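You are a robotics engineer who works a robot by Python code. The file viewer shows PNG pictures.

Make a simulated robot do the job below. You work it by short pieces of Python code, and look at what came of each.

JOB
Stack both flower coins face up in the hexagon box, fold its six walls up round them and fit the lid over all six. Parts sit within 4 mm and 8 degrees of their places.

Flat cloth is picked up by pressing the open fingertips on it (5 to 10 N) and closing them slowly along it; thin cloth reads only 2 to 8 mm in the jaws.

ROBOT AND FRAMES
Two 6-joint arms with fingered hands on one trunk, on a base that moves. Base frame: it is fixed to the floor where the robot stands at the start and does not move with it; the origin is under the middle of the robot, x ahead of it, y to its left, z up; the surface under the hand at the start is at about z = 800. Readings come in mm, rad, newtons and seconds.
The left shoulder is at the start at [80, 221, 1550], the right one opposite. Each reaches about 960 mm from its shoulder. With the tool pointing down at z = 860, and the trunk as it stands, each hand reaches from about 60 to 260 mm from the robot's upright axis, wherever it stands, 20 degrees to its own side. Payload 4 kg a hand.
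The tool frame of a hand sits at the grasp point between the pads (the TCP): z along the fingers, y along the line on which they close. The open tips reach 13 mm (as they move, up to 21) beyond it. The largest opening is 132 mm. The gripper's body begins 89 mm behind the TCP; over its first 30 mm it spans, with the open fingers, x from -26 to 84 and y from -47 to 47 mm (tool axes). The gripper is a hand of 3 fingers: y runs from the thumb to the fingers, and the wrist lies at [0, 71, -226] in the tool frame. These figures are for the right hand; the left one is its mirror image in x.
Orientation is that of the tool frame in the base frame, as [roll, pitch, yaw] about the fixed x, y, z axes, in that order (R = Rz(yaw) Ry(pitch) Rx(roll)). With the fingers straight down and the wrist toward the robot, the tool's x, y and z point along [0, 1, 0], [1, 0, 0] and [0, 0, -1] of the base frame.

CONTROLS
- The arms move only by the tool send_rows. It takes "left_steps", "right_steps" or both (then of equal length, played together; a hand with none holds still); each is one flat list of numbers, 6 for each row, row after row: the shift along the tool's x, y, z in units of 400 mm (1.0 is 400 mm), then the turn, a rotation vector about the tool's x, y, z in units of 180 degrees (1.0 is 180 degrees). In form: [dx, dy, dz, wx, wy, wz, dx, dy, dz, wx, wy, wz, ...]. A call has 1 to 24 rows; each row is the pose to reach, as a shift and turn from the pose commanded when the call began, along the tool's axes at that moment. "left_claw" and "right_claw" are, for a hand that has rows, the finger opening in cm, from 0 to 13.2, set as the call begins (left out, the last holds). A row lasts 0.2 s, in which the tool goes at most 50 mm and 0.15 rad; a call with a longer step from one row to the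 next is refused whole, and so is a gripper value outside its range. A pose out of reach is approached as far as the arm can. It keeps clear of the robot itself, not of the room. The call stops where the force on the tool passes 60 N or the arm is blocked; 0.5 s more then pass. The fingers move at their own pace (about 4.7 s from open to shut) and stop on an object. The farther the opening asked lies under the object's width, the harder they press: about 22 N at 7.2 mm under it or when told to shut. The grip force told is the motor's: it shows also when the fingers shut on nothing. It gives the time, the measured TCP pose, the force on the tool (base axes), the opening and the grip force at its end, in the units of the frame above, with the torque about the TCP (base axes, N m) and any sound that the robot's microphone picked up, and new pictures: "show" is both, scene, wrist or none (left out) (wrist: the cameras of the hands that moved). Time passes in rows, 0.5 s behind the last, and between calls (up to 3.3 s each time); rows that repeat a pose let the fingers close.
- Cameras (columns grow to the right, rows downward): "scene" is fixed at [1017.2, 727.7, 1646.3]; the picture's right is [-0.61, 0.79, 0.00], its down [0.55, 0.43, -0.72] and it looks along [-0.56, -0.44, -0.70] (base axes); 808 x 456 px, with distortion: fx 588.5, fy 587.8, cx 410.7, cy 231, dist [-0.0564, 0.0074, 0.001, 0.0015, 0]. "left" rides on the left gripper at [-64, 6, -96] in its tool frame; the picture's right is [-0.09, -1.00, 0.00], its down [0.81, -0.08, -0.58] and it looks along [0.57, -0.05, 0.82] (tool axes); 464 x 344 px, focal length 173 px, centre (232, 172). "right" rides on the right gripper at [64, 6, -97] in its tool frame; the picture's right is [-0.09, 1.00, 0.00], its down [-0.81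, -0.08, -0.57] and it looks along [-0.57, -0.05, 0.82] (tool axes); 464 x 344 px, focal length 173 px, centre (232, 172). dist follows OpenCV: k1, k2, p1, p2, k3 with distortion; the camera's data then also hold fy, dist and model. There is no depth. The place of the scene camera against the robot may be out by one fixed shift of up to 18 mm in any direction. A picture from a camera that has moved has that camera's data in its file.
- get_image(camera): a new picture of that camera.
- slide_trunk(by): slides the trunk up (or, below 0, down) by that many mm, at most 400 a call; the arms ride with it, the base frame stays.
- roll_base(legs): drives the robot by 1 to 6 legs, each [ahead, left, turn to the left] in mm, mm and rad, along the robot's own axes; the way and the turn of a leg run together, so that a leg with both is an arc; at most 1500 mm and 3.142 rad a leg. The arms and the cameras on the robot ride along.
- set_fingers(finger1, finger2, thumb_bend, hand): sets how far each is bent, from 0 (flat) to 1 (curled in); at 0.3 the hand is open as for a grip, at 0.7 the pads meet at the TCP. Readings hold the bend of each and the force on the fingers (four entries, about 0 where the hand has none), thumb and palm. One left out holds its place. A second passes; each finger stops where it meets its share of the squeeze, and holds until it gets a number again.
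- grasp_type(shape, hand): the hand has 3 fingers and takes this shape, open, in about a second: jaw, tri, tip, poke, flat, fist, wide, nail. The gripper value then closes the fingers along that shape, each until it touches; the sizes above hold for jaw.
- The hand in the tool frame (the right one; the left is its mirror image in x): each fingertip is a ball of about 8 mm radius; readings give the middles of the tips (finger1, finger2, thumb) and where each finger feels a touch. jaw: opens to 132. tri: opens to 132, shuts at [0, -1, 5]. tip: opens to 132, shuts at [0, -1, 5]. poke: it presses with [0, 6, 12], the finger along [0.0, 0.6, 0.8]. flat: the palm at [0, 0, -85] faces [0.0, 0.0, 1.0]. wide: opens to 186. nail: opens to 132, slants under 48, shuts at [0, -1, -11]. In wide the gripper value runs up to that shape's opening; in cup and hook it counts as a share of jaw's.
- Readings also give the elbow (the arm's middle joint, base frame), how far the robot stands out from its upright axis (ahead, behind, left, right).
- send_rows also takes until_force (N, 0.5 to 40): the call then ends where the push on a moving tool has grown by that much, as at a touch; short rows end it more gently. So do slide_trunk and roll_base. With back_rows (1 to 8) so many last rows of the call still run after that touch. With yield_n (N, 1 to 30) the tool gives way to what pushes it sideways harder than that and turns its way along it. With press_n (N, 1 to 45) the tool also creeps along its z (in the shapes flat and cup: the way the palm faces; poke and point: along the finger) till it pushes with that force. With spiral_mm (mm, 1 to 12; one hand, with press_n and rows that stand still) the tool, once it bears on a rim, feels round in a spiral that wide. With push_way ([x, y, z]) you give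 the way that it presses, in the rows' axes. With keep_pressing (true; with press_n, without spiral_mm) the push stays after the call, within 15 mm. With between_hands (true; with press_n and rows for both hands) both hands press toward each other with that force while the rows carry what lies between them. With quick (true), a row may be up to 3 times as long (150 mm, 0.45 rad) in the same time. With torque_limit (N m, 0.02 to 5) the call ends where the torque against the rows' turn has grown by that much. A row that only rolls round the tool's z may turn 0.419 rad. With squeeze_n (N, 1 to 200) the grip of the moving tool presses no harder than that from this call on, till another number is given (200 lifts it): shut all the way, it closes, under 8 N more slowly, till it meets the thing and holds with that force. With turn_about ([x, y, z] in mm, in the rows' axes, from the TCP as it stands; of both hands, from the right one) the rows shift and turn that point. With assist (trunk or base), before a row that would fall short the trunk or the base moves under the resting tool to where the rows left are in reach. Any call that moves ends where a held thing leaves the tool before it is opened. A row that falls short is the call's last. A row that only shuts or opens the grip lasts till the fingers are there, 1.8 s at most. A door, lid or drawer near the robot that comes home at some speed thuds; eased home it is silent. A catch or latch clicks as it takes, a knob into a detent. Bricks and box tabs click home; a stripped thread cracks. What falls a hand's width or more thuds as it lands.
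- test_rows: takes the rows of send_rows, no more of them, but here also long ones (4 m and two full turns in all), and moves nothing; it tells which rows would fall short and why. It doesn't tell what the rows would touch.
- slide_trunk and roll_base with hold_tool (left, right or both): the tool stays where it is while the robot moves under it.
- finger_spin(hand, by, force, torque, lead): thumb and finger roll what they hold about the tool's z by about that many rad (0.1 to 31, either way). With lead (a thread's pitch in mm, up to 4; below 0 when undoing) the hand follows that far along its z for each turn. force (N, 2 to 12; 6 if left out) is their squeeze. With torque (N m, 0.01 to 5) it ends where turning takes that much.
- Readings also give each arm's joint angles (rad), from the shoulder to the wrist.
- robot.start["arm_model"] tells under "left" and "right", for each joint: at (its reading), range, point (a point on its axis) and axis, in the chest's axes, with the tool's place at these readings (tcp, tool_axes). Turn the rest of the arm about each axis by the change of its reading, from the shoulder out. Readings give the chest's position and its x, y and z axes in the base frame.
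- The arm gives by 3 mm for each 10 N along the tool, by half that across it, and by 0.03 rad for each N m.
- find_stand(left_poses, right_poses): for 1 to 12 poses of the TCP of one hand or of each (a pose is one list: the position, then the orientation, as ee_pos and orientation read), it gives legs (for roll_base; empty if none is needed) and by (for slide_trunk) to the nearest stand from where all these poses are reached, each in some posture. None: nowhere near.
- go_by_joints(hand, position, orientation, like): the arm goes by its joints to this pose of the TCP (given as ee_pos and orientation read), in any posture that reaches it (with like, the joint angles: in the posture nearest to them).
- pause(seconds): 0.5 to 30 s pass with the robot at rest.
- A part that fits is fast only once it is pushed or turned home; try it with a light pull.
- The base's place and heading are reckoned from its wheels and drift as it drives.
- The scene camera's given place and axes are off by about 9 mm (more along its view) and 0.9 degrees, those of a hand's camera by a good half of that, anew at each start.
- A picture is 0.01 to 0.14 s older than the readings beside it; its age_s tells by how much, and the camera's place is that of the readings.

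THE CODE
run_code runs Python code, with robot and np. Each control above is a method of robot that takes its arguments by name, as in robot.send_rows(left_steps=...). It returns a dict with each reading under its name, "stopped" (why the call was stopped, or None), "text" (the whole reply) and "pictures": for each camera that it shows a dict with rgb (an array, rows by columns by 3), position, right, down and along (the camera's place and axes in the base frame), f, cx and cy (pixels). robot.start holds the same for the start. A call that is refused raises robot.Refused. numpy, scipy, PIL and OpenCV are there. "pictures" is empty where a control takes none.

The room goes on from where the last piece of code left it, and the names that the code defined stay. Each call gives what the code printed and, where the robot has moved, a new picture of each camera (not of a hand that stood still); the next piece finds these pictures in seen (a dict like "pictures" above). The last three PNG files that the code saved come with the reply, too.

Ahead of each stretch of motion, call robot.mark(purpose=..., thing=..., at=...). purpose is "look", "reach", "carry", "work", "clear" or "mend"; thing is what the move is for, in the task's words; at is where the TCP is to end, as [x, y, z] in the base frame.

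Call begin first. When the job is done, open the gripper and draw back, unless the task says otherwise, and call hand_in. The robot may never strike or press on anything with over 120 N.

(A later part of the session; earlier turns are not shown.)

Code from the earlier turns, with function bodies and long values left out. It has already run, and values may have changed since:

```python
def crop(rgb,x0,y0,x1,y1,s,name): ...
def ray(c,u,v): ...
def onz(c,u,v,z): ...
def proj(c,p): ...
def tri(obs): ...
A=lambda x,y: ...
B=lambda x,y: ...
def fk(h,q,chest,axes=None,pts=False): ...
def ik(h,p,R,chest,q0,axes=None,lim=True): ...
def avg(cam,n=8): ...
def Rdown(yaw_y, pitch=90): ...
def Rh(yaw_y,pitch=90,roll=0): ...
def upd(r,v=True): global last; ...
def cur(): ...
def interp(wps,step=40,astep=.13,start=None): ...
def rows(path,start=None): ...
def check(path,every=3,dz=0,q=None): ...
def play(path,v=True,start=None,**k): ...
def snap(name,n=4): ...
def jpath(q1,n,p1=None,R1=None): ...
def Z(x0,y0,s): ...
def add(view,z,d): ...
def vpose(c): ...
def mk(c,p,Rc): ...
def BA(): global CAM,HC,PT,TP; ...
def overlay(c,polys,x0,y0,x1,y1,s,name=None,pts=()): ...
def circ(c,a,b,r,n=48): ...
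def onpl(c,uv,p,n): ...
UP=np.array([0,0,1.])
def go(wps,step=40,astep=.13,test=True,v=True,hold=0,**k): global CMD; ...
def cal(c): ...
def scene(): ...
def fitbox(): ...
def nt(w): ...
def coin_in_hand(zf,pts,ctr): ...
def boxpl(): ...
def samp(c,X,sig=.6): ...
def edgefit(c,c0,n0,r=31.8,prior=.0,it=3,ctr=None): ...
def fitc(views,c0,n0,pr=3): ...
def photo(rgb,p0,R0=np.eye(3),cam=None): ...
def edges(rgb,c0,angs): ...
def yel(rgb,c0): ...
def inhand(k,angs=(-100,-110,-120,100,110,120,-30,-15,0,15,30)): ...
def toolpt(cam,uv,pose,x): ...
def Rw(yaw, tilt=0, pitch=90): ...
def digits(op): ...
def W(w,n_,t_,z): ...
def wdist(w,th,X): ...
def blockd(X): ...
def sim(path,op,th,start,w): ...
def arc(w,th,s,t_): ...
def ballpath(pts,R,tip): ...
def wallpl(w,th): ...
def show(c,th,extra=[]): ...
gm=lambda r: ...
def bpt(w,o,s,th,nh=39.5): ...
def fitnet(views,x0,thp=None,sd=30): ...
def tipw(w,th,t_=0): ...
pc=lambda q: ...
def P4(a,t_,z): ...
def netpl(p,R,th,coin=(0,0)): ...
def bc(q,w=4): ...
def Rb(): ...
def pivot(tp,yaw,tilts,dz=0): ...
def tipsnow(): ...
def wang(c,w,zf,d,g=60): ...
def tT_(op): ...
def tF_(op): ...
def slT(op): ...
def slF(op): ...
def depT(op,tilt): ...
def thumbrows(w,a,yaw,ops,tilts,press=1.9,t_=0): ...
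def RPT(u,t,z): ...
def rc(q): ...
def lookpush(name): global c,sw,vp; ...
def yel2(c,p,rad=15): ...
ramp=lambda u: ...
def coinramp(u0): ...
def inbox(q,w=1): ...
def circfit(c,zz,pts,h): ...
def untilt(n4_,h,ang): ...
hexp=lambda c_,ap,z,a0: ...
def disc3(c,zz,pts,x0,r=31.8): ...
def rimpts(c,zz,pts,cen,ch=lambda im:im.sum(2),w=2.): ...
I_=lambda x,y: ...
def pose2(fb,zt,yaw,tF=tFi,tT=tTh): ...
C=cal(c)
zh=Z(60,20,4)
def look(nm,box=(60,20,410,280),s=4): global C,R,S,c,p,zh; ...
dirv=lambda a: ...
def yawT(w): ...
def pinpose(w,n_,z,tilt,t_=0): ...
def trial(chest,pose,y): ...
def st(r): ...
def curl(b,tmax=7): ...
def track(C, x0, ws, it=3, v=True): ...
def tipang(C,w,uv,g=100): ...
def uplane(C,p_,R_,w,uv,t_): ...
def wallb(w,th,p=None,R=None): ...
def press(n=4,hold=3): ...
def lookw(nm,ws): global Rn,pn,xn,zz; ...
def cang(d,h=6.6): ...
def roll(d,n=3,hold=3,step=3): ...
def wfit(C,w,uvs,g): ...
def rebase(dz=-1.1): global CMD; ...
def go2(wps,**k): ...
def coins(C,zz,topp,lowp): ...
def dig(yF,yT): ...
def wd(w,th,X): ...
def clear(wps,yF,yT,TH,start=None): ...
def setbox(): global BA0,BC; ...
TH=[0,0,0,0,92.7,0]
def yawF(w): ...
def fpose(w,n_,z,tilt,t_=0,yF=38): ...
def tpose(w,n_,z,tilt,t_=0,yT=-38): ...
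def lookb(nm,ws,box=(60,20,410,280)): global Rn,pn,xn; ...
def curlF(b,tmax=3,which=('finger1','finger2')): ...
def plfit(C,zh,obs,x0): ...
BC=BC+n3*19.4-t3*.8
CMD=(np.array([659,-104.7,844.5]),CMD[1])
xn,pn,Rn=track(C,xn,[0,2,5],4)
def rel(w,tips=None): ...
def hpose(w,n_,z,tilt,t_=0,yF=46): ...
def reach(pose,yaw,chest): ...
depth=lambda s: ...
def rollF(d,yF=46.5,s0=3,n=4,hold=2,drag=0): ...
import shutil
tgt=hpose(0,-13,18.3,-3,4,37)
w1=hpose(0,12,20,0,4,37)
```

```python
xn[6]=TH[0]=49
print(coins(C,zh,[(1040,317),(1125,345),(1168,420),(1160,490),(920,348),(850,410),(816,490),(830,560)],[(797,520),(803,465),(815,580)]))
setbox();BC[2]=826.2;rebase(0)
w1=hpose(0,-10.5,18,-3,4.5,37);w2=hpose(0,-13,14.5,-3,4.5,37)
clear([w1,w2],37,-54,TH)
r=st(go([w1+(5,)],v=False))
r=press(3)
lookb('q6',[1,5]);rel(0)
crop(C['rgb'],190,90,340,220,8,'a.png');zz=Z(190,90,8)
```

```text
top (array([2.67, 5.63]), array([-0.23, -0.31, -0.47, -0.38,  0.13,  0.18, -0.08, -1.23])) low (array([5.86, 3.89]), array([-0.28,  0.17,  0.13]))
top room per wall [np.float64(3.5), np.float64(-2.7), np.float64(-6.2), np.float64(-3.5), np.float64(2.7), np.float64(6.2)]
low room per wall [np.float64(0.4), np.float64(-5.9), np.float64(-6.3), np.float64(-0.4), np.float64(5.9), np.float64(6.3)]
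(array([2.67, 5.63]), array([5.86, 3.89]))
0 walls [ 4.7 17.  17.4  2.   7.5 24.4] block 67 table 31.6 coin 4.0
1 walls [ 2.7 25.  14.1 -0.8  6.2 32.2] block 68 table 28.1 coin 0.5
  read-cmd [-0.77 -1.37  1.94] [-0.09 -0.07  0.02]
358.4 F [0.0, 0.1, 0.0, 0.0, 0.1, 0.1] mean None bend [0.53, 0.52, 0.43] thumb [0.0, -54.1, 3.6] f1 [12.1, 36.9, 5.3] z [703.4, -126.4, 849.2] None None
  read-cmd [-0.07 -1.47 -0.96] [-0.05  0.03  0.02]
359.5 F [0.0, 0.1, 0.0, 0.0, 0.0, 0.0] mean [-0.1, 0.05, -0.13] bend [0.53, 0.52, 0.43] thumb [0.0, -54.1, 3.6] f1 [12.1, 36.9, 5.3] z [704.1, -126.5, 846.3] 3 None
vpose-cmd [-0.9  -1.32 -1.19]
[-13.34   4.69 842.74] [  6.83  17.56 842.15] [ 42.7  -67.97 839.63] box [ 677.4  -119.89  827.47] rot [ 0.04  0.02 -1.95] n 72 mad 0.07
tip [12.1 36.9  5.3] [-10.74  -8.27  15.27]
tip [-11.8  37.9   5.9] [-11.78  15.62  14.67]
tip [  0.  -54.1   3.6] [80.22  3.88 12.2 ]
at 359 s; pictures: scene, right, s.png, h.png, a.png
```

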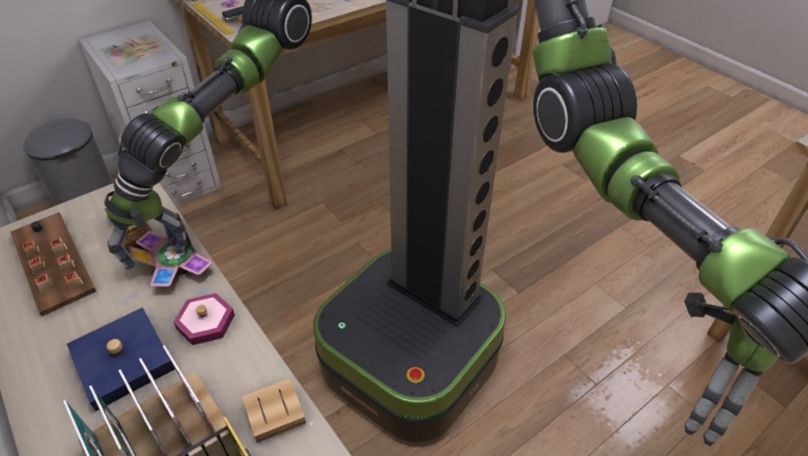

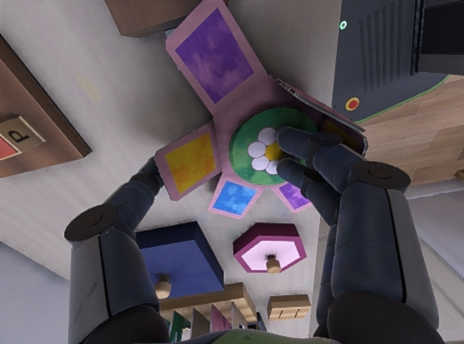

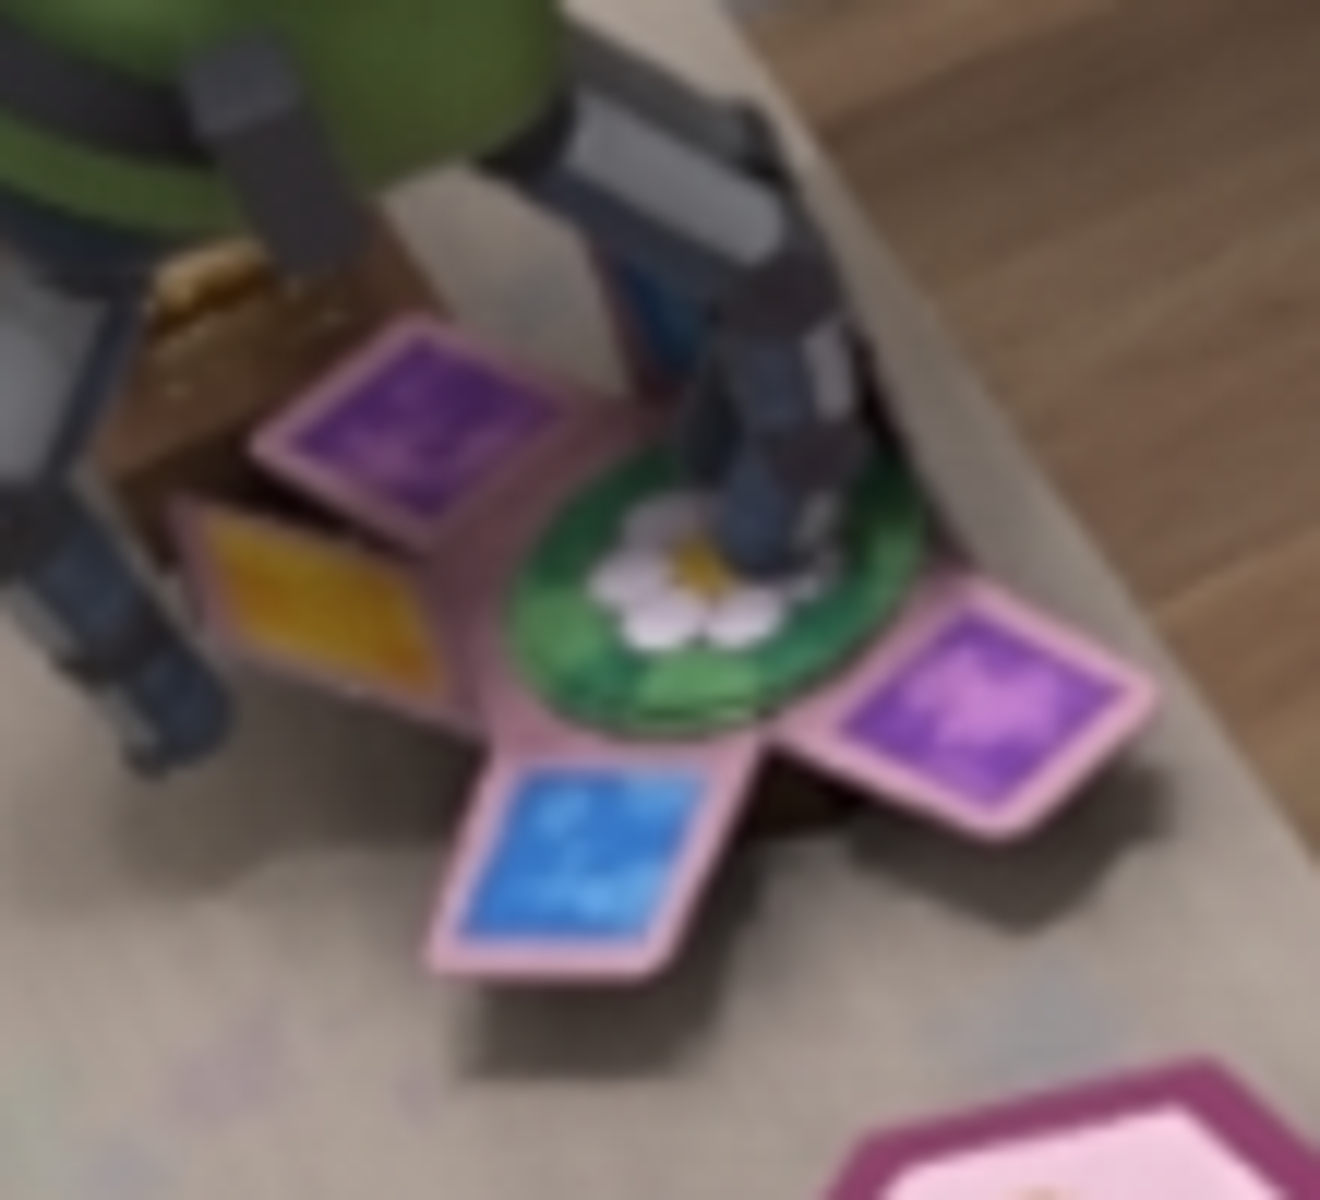

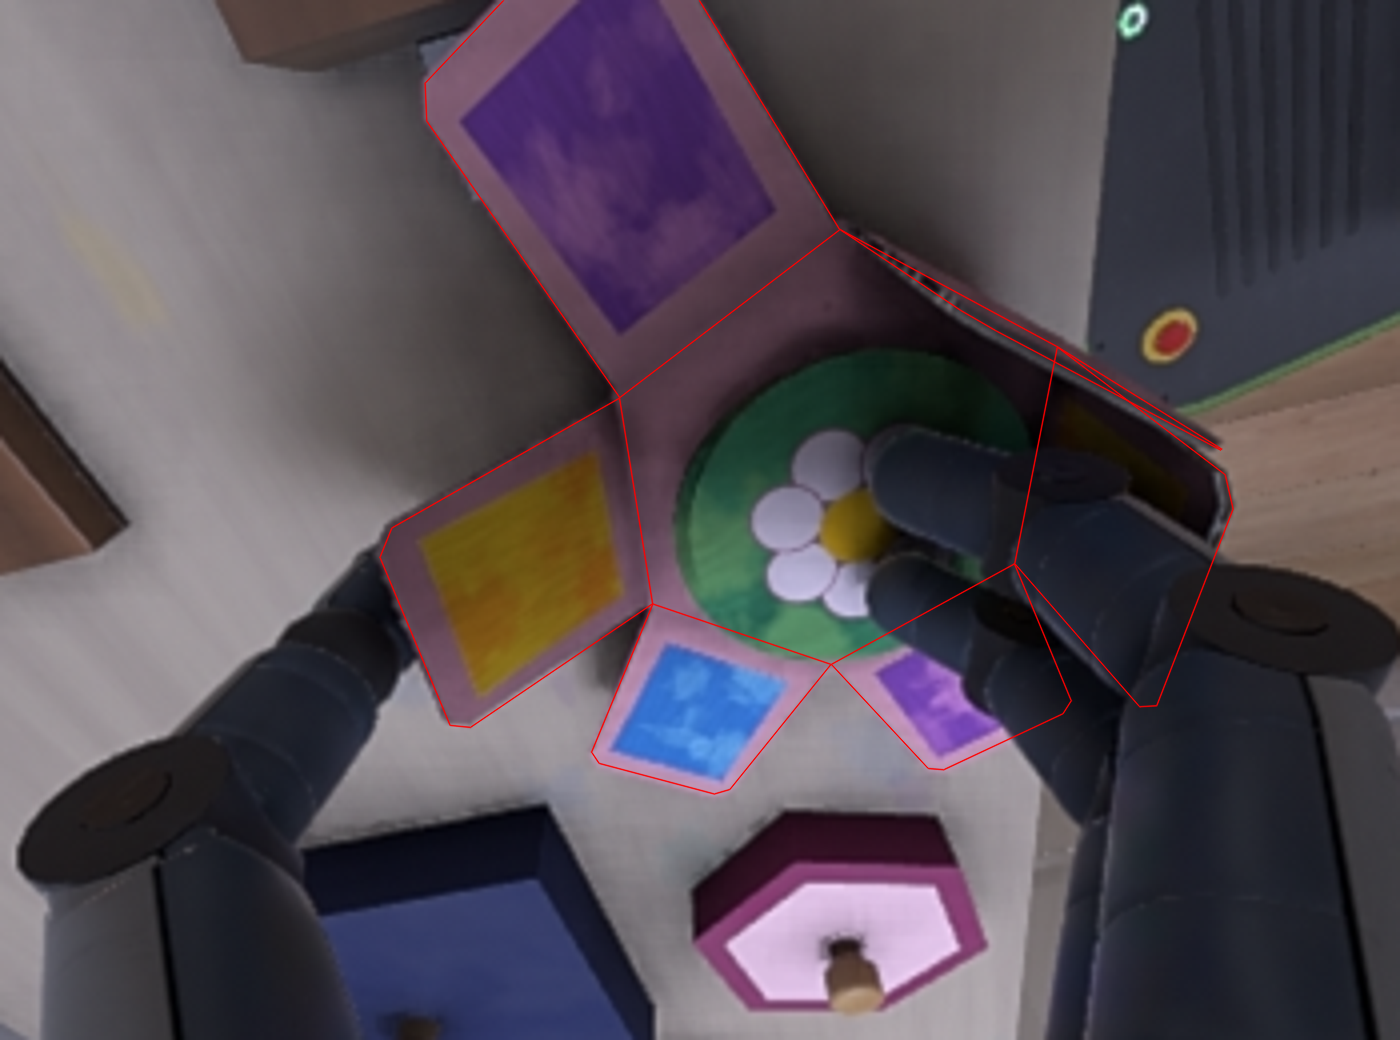

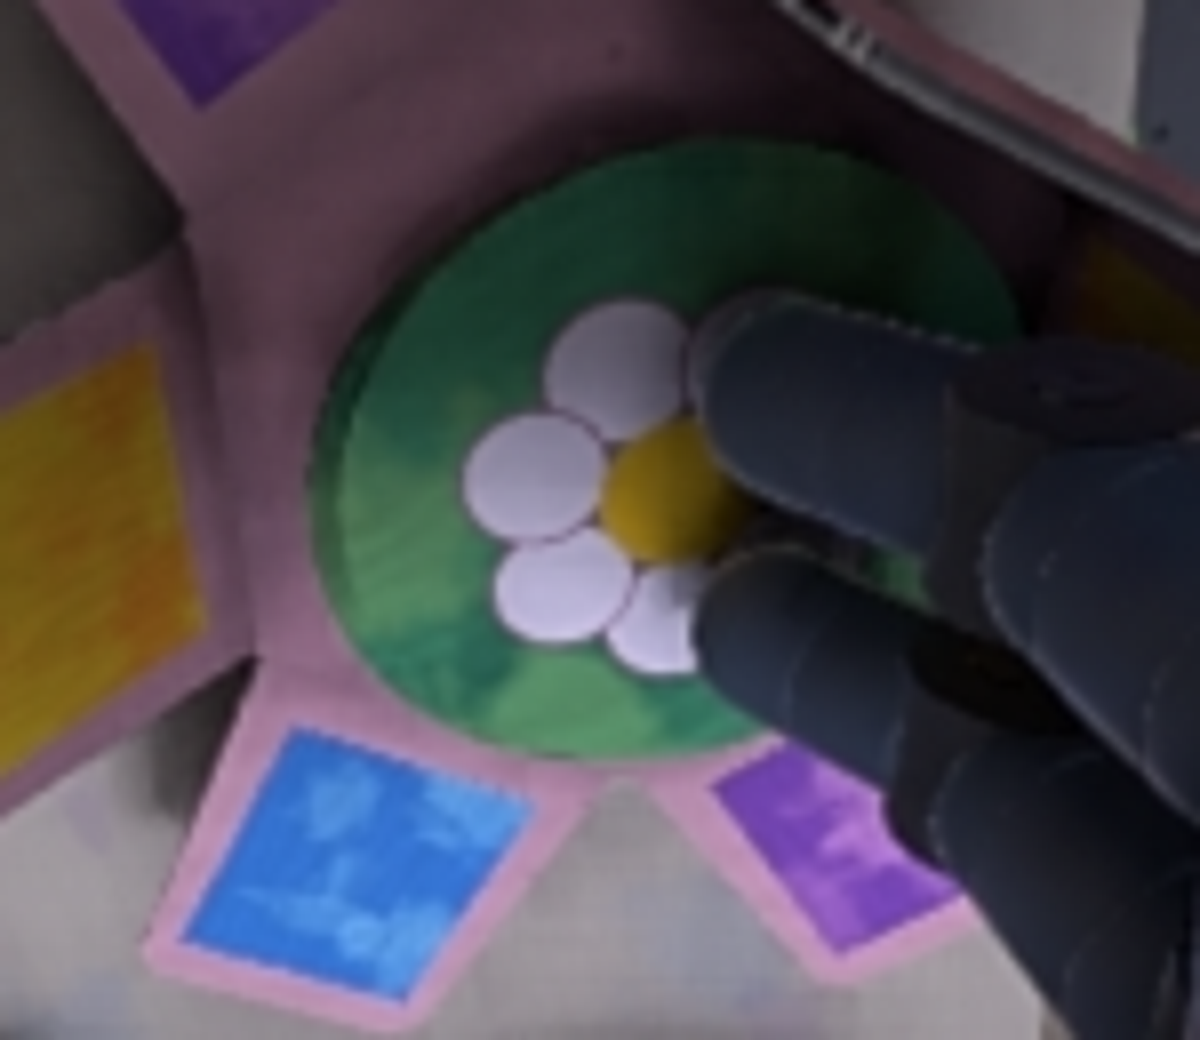

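```python
r=st(upd(robot.pause(seconds=.6),False))
n,t=nt(0)
def drag(d,n_=4,hold=2): return st(go([(CMD[0]+d,None,1.3)],hold=hold,v=False,press_n=n_,keep_pressing=True,push_way=(CMD[1].T@-UP).tolist()))
robot.mark(purpose='work',thing='flower coins',at=(CMD[0]-n*2.5).tolist())
r=drag(-n*2.6,5)
lookb('q7',[1,5]);rel(0)
crop(C['rgb'],190,90,340,220,8,'a.png');zz=Z(190,90,8)
```

```text
360.1 F [0.0, 0.8, 0.1, 0.1, 0.0, 0.0] mean [0.2, 0.02, 0.44] bend [0.53, 0.52, 0.43] thumb [0.0, -54.1, 3.6] f1 [12.1, 36.9, 5.3] z [704.7, -126.3, 842.3] 3 None
  read-cmd [ 0.74 -1.66 -4.46] [0.08 0.04 0.02]
361.2 F [2.0, 3.0, 0.0, 0.1, 0.0, 0.0] mean [0.37, -0.97, 4.08] bend [0.53, 0.53, 0.43] thumb [0.0, -54.1, 3.6] f1 [11.8, 35.5, 4.9] z [702.5, -125.7, 842.8] 5 None
vpose-cmd [ 0.78 -0.93 -4.34]
[-12.08   5.18 839.92] [  7.61  17.48 839.76] [ 42.93 -66.45 836.44] box [ 677.57 -118.94  826.18] rot [ 0.07 -0.06 -2.1 ] n 72 mad 0.06
tip [11.8 35.5  4.9] [-10.29  -7.91  13.75]
tip [-11.4  36.3   5.1] [-11.16  15.29  13.56]
tip [  0.  -54.1   3.6] [79.22  4.11 10.22]
at 361 s; pictures: scene, s.png, h.png, a.png
```

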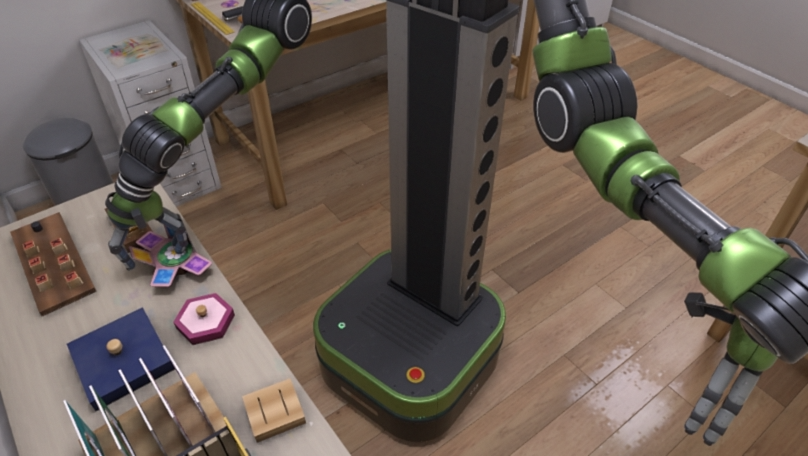

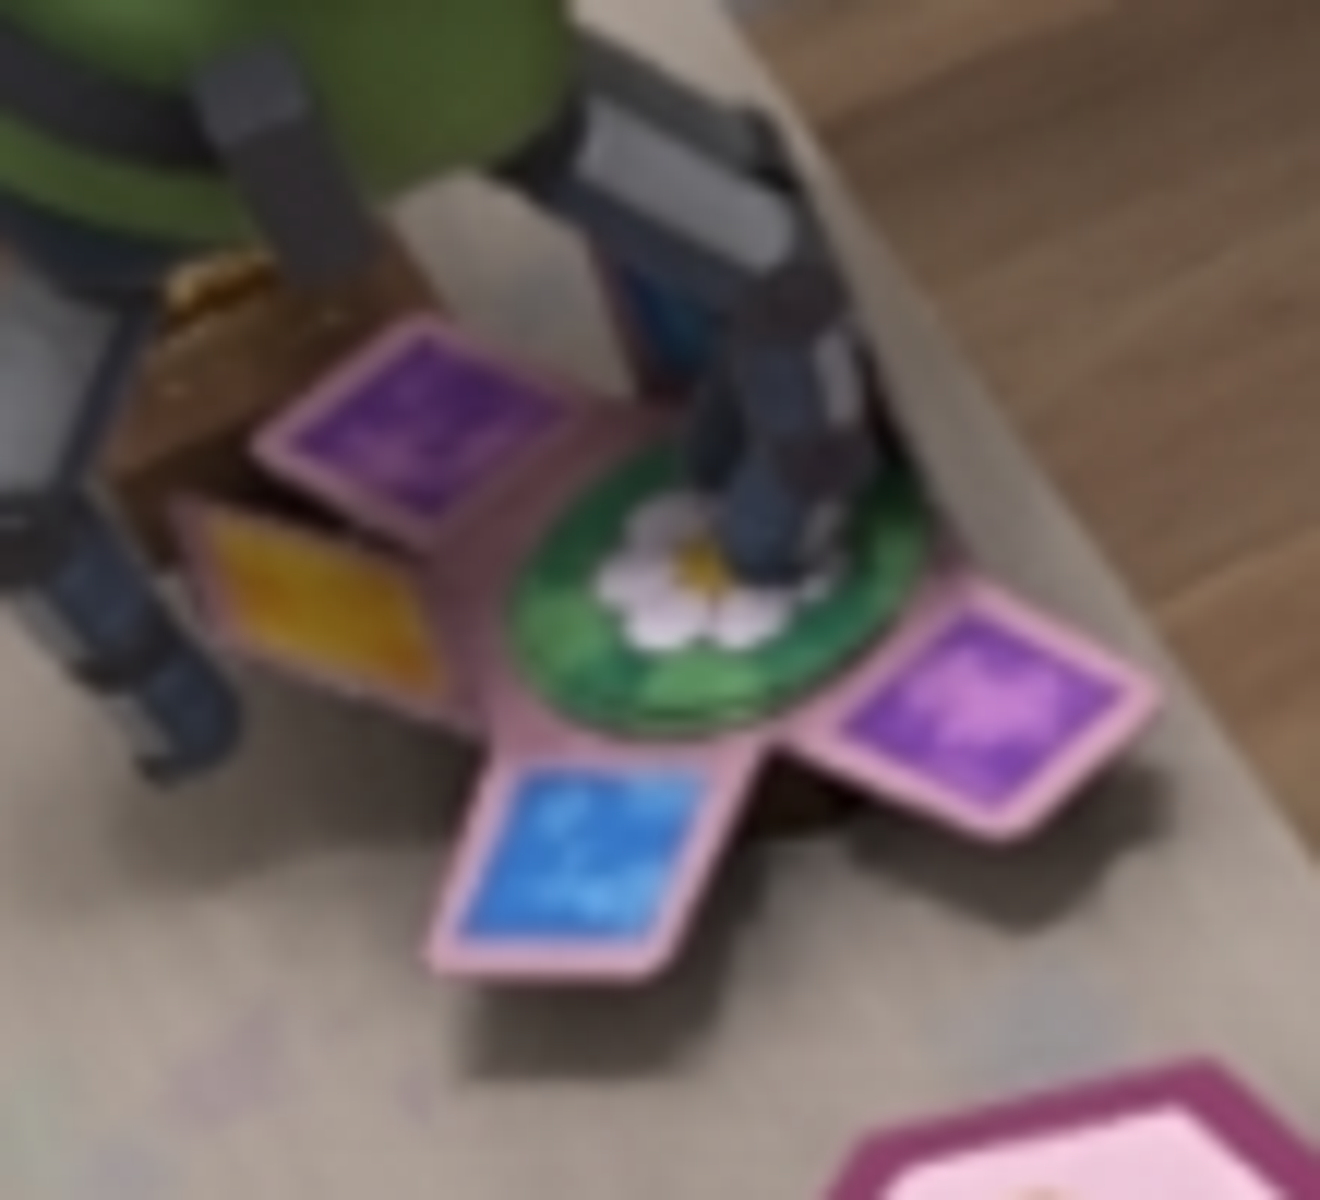

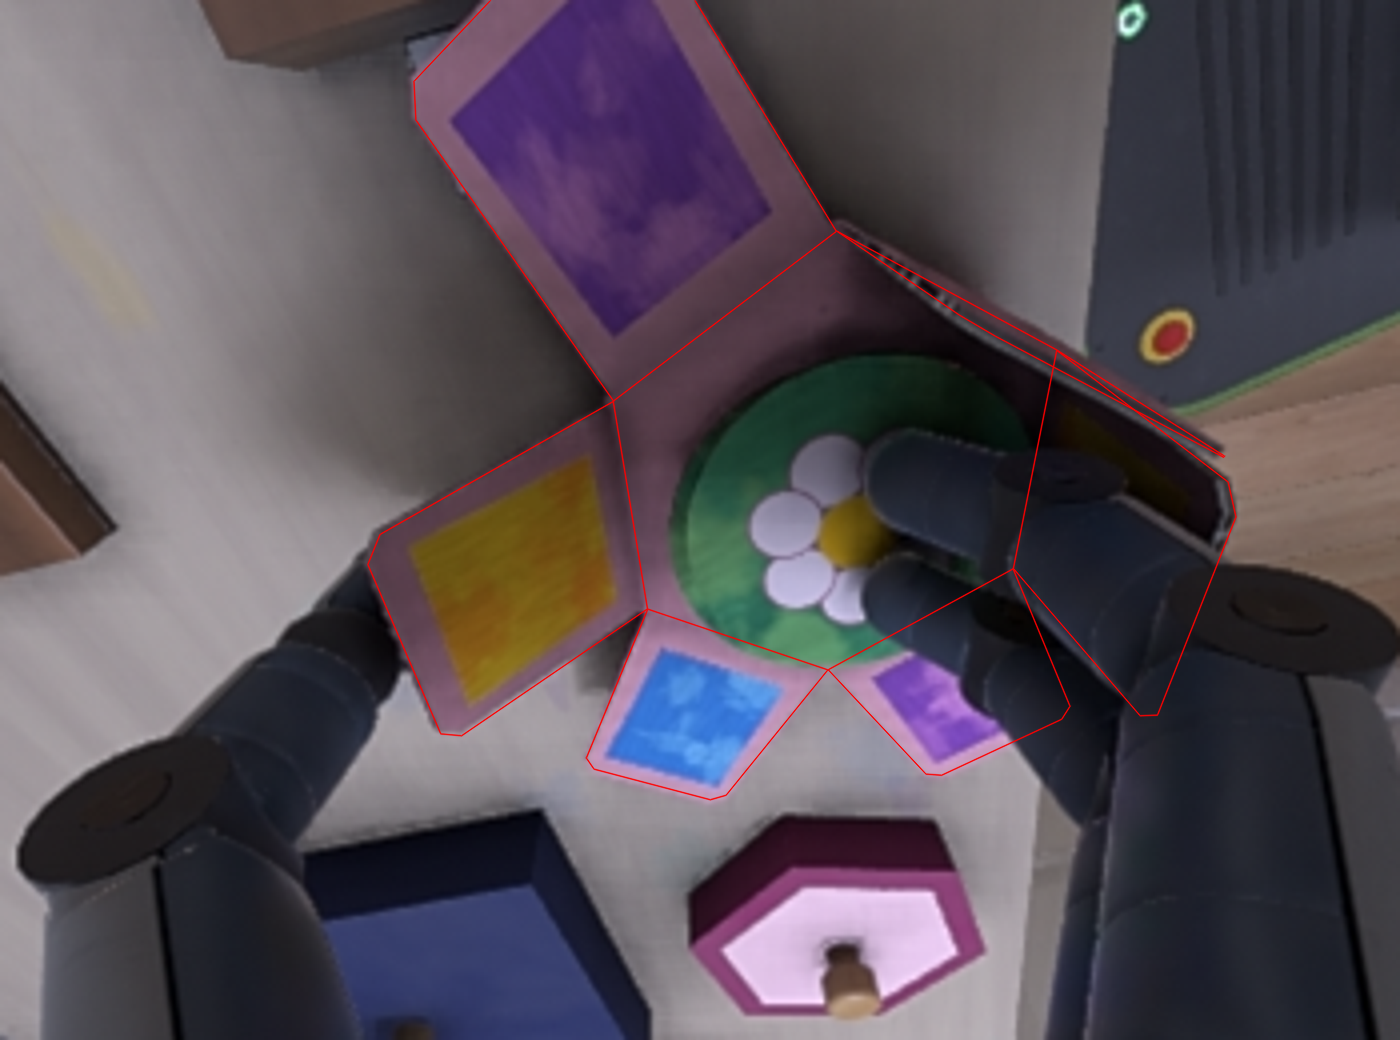

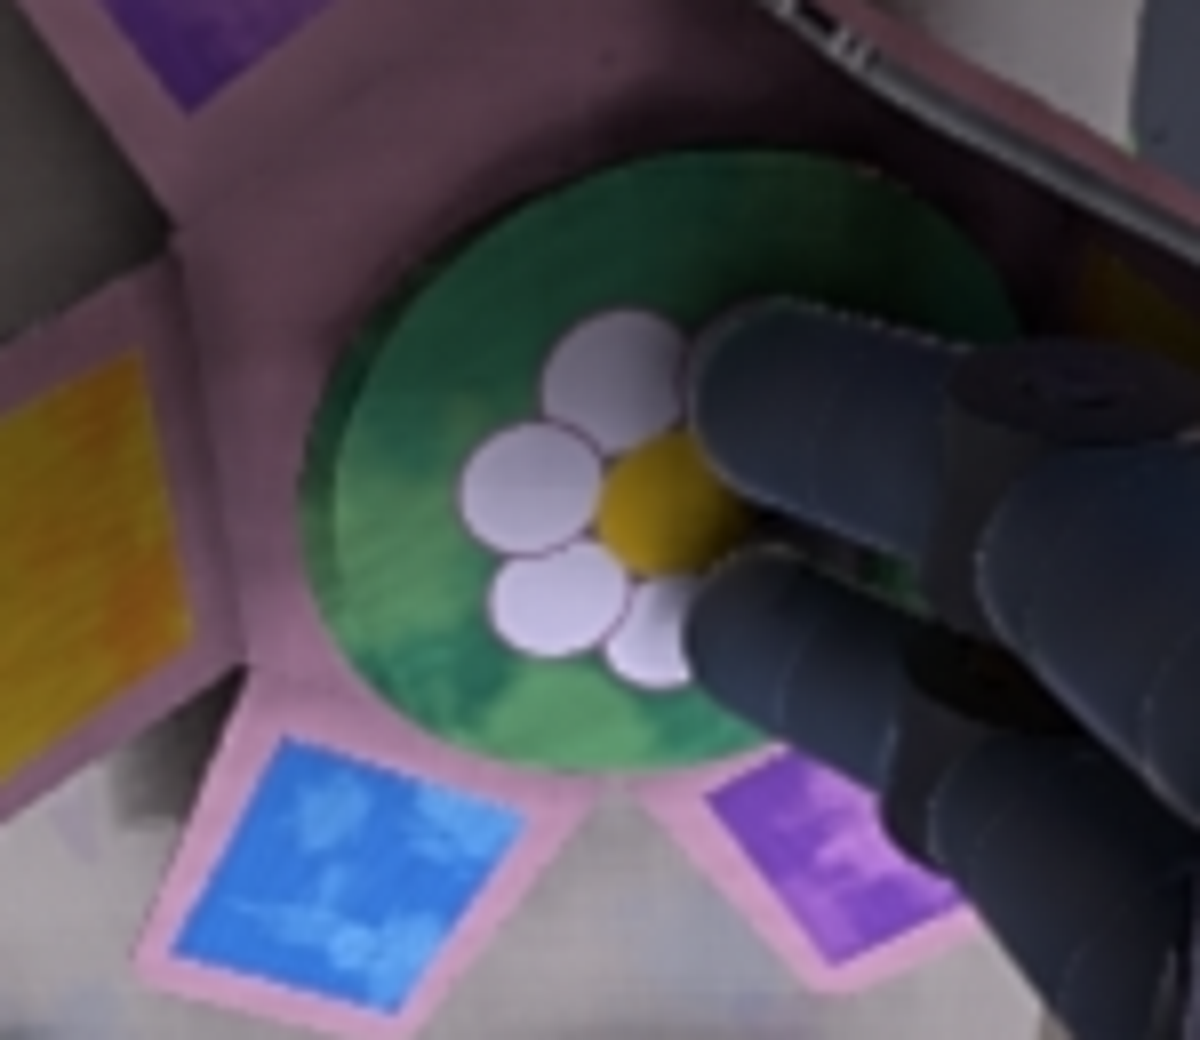

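```python
print(coins(C,zz,[(740,150),(900,182),(1010,305),(520,208),(390,335),(335,500),(360,650),(470,750),(620,773),(760,752)],[(300,500),(335,370),(315,600)]))
r=drag(-n*2.2,5)
lookb('q8',[1,5]);rel(0)
crop(C['rgb'],190,90,340,220,8,'a.png');zz=Z(190,90,8)
```

```text
top (array([3.13, 5.88]), array([ 0.02,  0.58,  0.27,  0.26, -0.17, -0.52,  0.64,  0.92, -0.37,  0.12])) low (array([5.58, 4.09]), array([-0.06,  0.03,  0.04]))
top room per wall [np.float64(3.5), np.float64(-3.1), np.float64(-6.7), np.float64(-3.5), np.float64(3.1), np.float64(6.7)]
low room per wall [np.float64(0.7), np.float64(-5.6), np.float64(-6.3), np.float64(-0.7), np.float64(5.6), np.float64(6.3)]
(array([3.13, 5.88]), array([5.58, 4.09]))
  read-cmd [ 1.77 -1.49 -4.26] [-0.03  0.09  0.02]
362.4 F [2.7, 0.9, 0.0, 0.0, 0.0, 0.1] mean [1.55, -0.39, 4.82] bend [0.53, 0.53, 0.43] thumb [0.0, -54.1, 3.6] f1 [11.8, 35.5, 4.9] z [701.5, -124.7, 843.0] 5 None
vpose-cmd [ 1.86 -1.12 -4.26]
[-12.47   6.25 840.01] [  7.2   18.57 839.8 ] [ 42.59 -65.34 836.53] box [ 678.14 -119.1   826.65] rot [ 0.   -0.05 -2.04] n 72 mad 0.07
tip [11.8 35.5  4.9] [-12.01  -7.79  13.37]
tip [-11.4  36.3   5.1] [-12.87  15.41  13.15]
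tip [  0.  -54.1   3.6] [77.51  4.21  9.82]
at 362 s; pictures: scene, s.png, h.png, a.png
```

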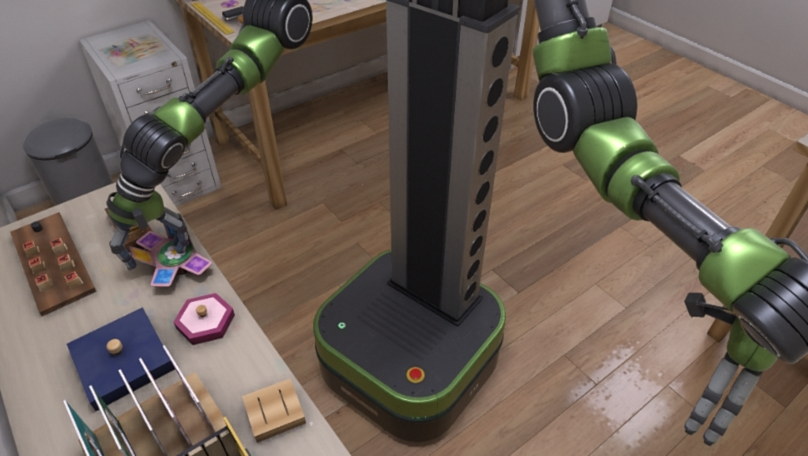

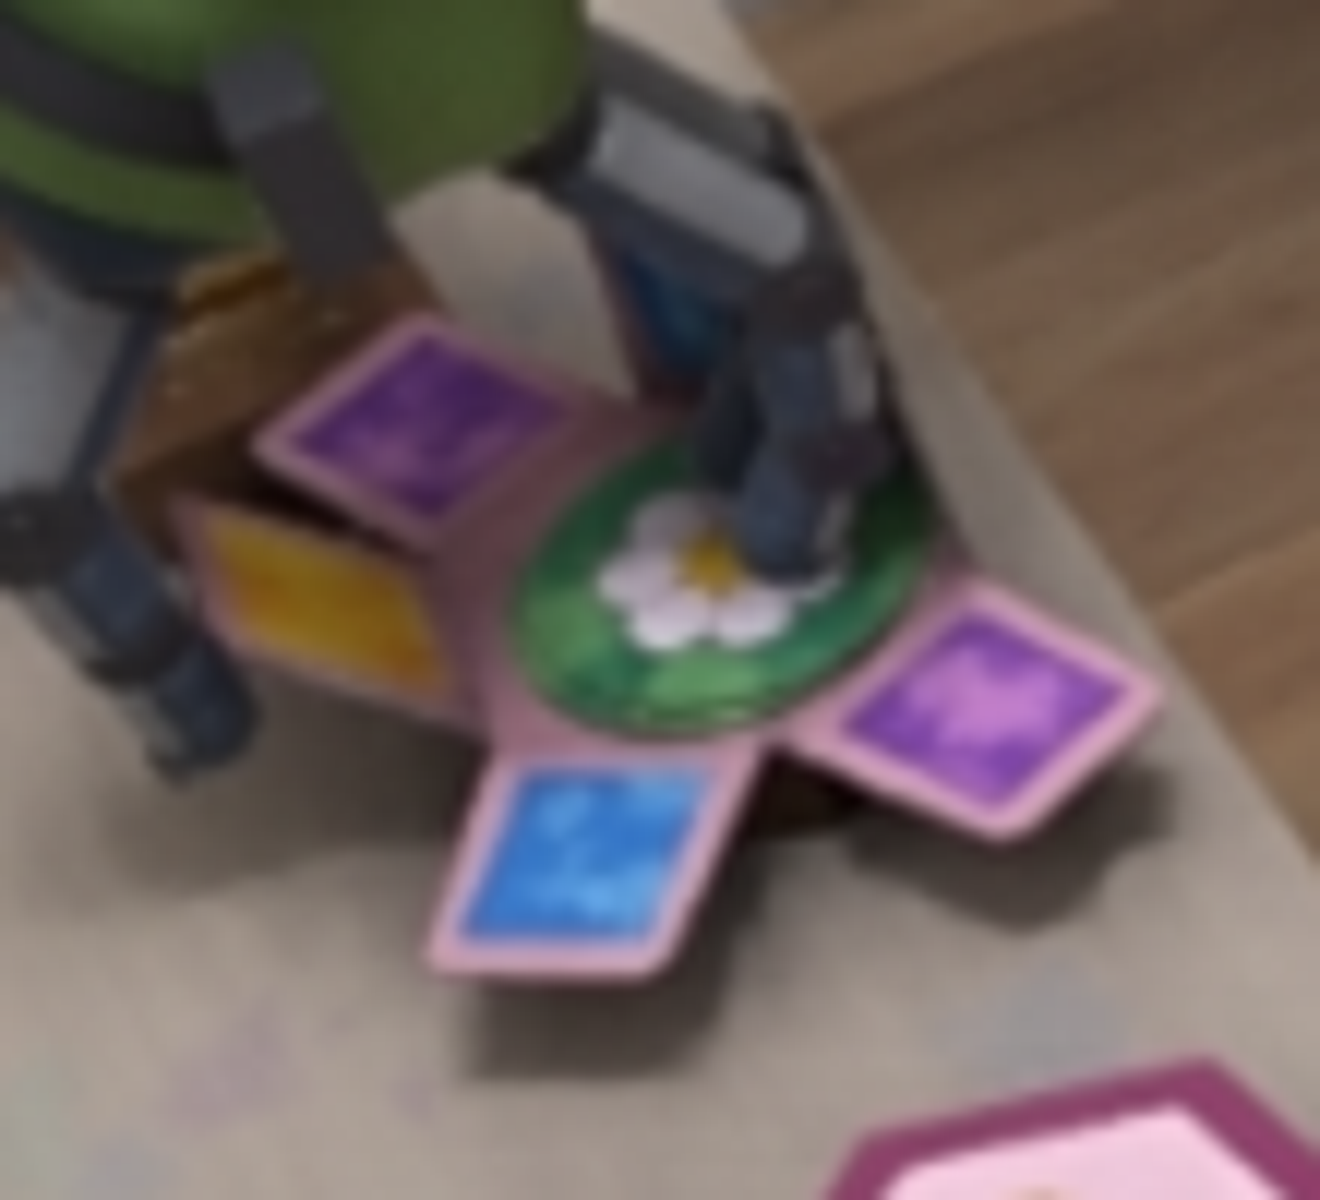

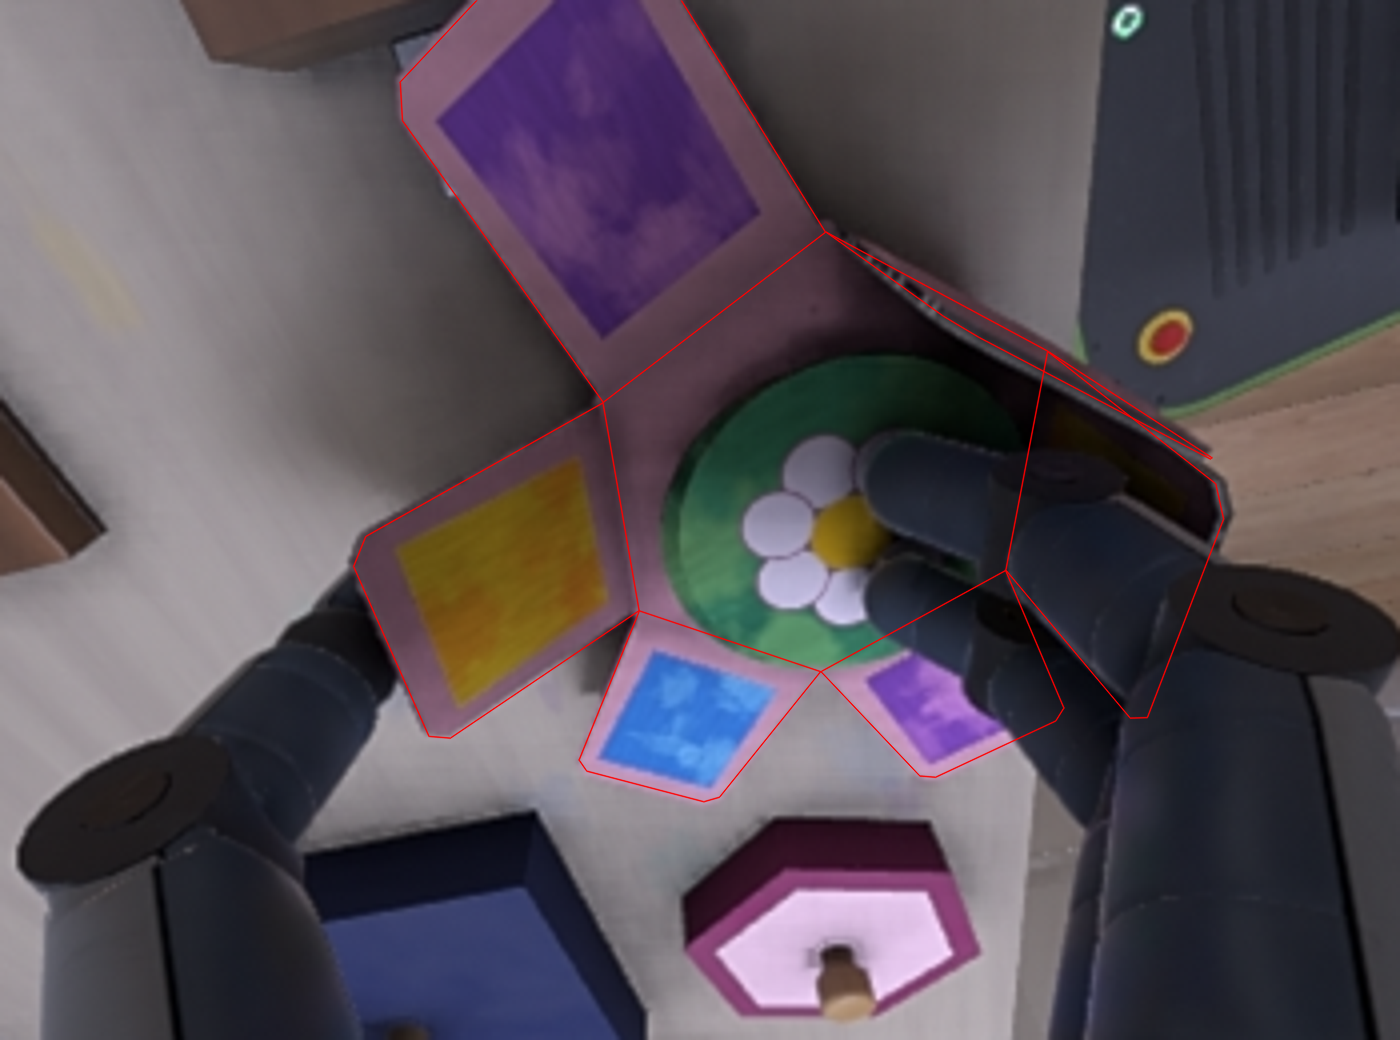

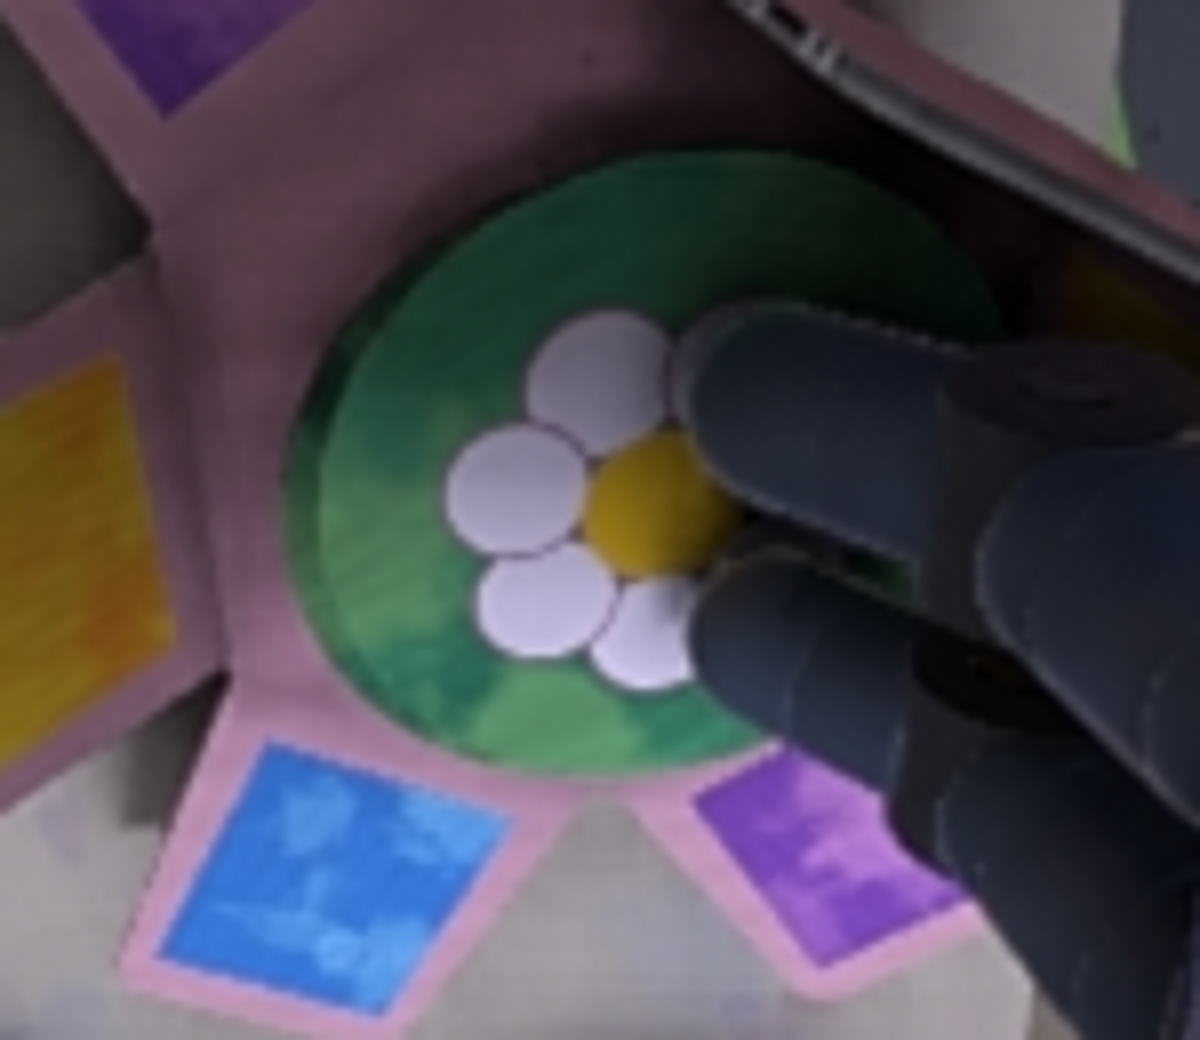

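```python
robot.mark(purpose='work',thing='wall of the hexagon box',at=CMD[0].tolist())
r=rollF(4.5,36,33,4.5,hold=2,drag=-2.5)
r=curl(.755,1.5)
def lookz(nm,ws,x0=190,y0=90):
    global zz
    lookb(nm,ws);crop(C['rgb'],x0,y0,x0+150,y0+130,8,'a.png');zz=Z(x0,y0,8)
xn[6]=145
lookz('q9',[1,5]);rel(0)
```

```text
read-cmd [-1.03 -1.22 -4.58] [0.26 0.49 0.2 ]
363.6 F [4.5, 2.2, 0.1, 0.0, 0.0, 0.0] mean [-0.07, 0.09, 7.25] bend [0.53, 0.52, 0.43] thumb [0.0, -54.1, 3.6] f1 [11.7, 37.3, 4.8] z [700.1, -125.0, 845.6] 4.5 None
364.9 F [4.1, 2.0, 0.0, 0.0, 0.6, 0.0] mean [-0.01, -0.26, 6.54] bend [0.53, 0.52, 0.75] thumb [-0.8, -7.2, 1.6] f1 [11.7, 37.3, 4.8] z [700.1, -125.0, 845.7] None None
vpose-cmd [-0.69 -0.17 -4.67]
[-13.83   8.56 840.04] [  7.19  19.95 839.96] [ 19.27 -23.6  844.04] box [ 676.61 -118.61  826.62] rot [-0.   -0.08 -2.13] n 70 mad 0.05
tip [11.7 37.3  4.8] [-13.07  -7.7   13.44]
tip [-12.2  36.6   4.9] [-12.49  16.2   13.34]
tip [-0.8 -7.2  1.6] [31.31  5.01 17.37]
at 365 s; pictures: scene, right, s.png, h.png, a.png
```

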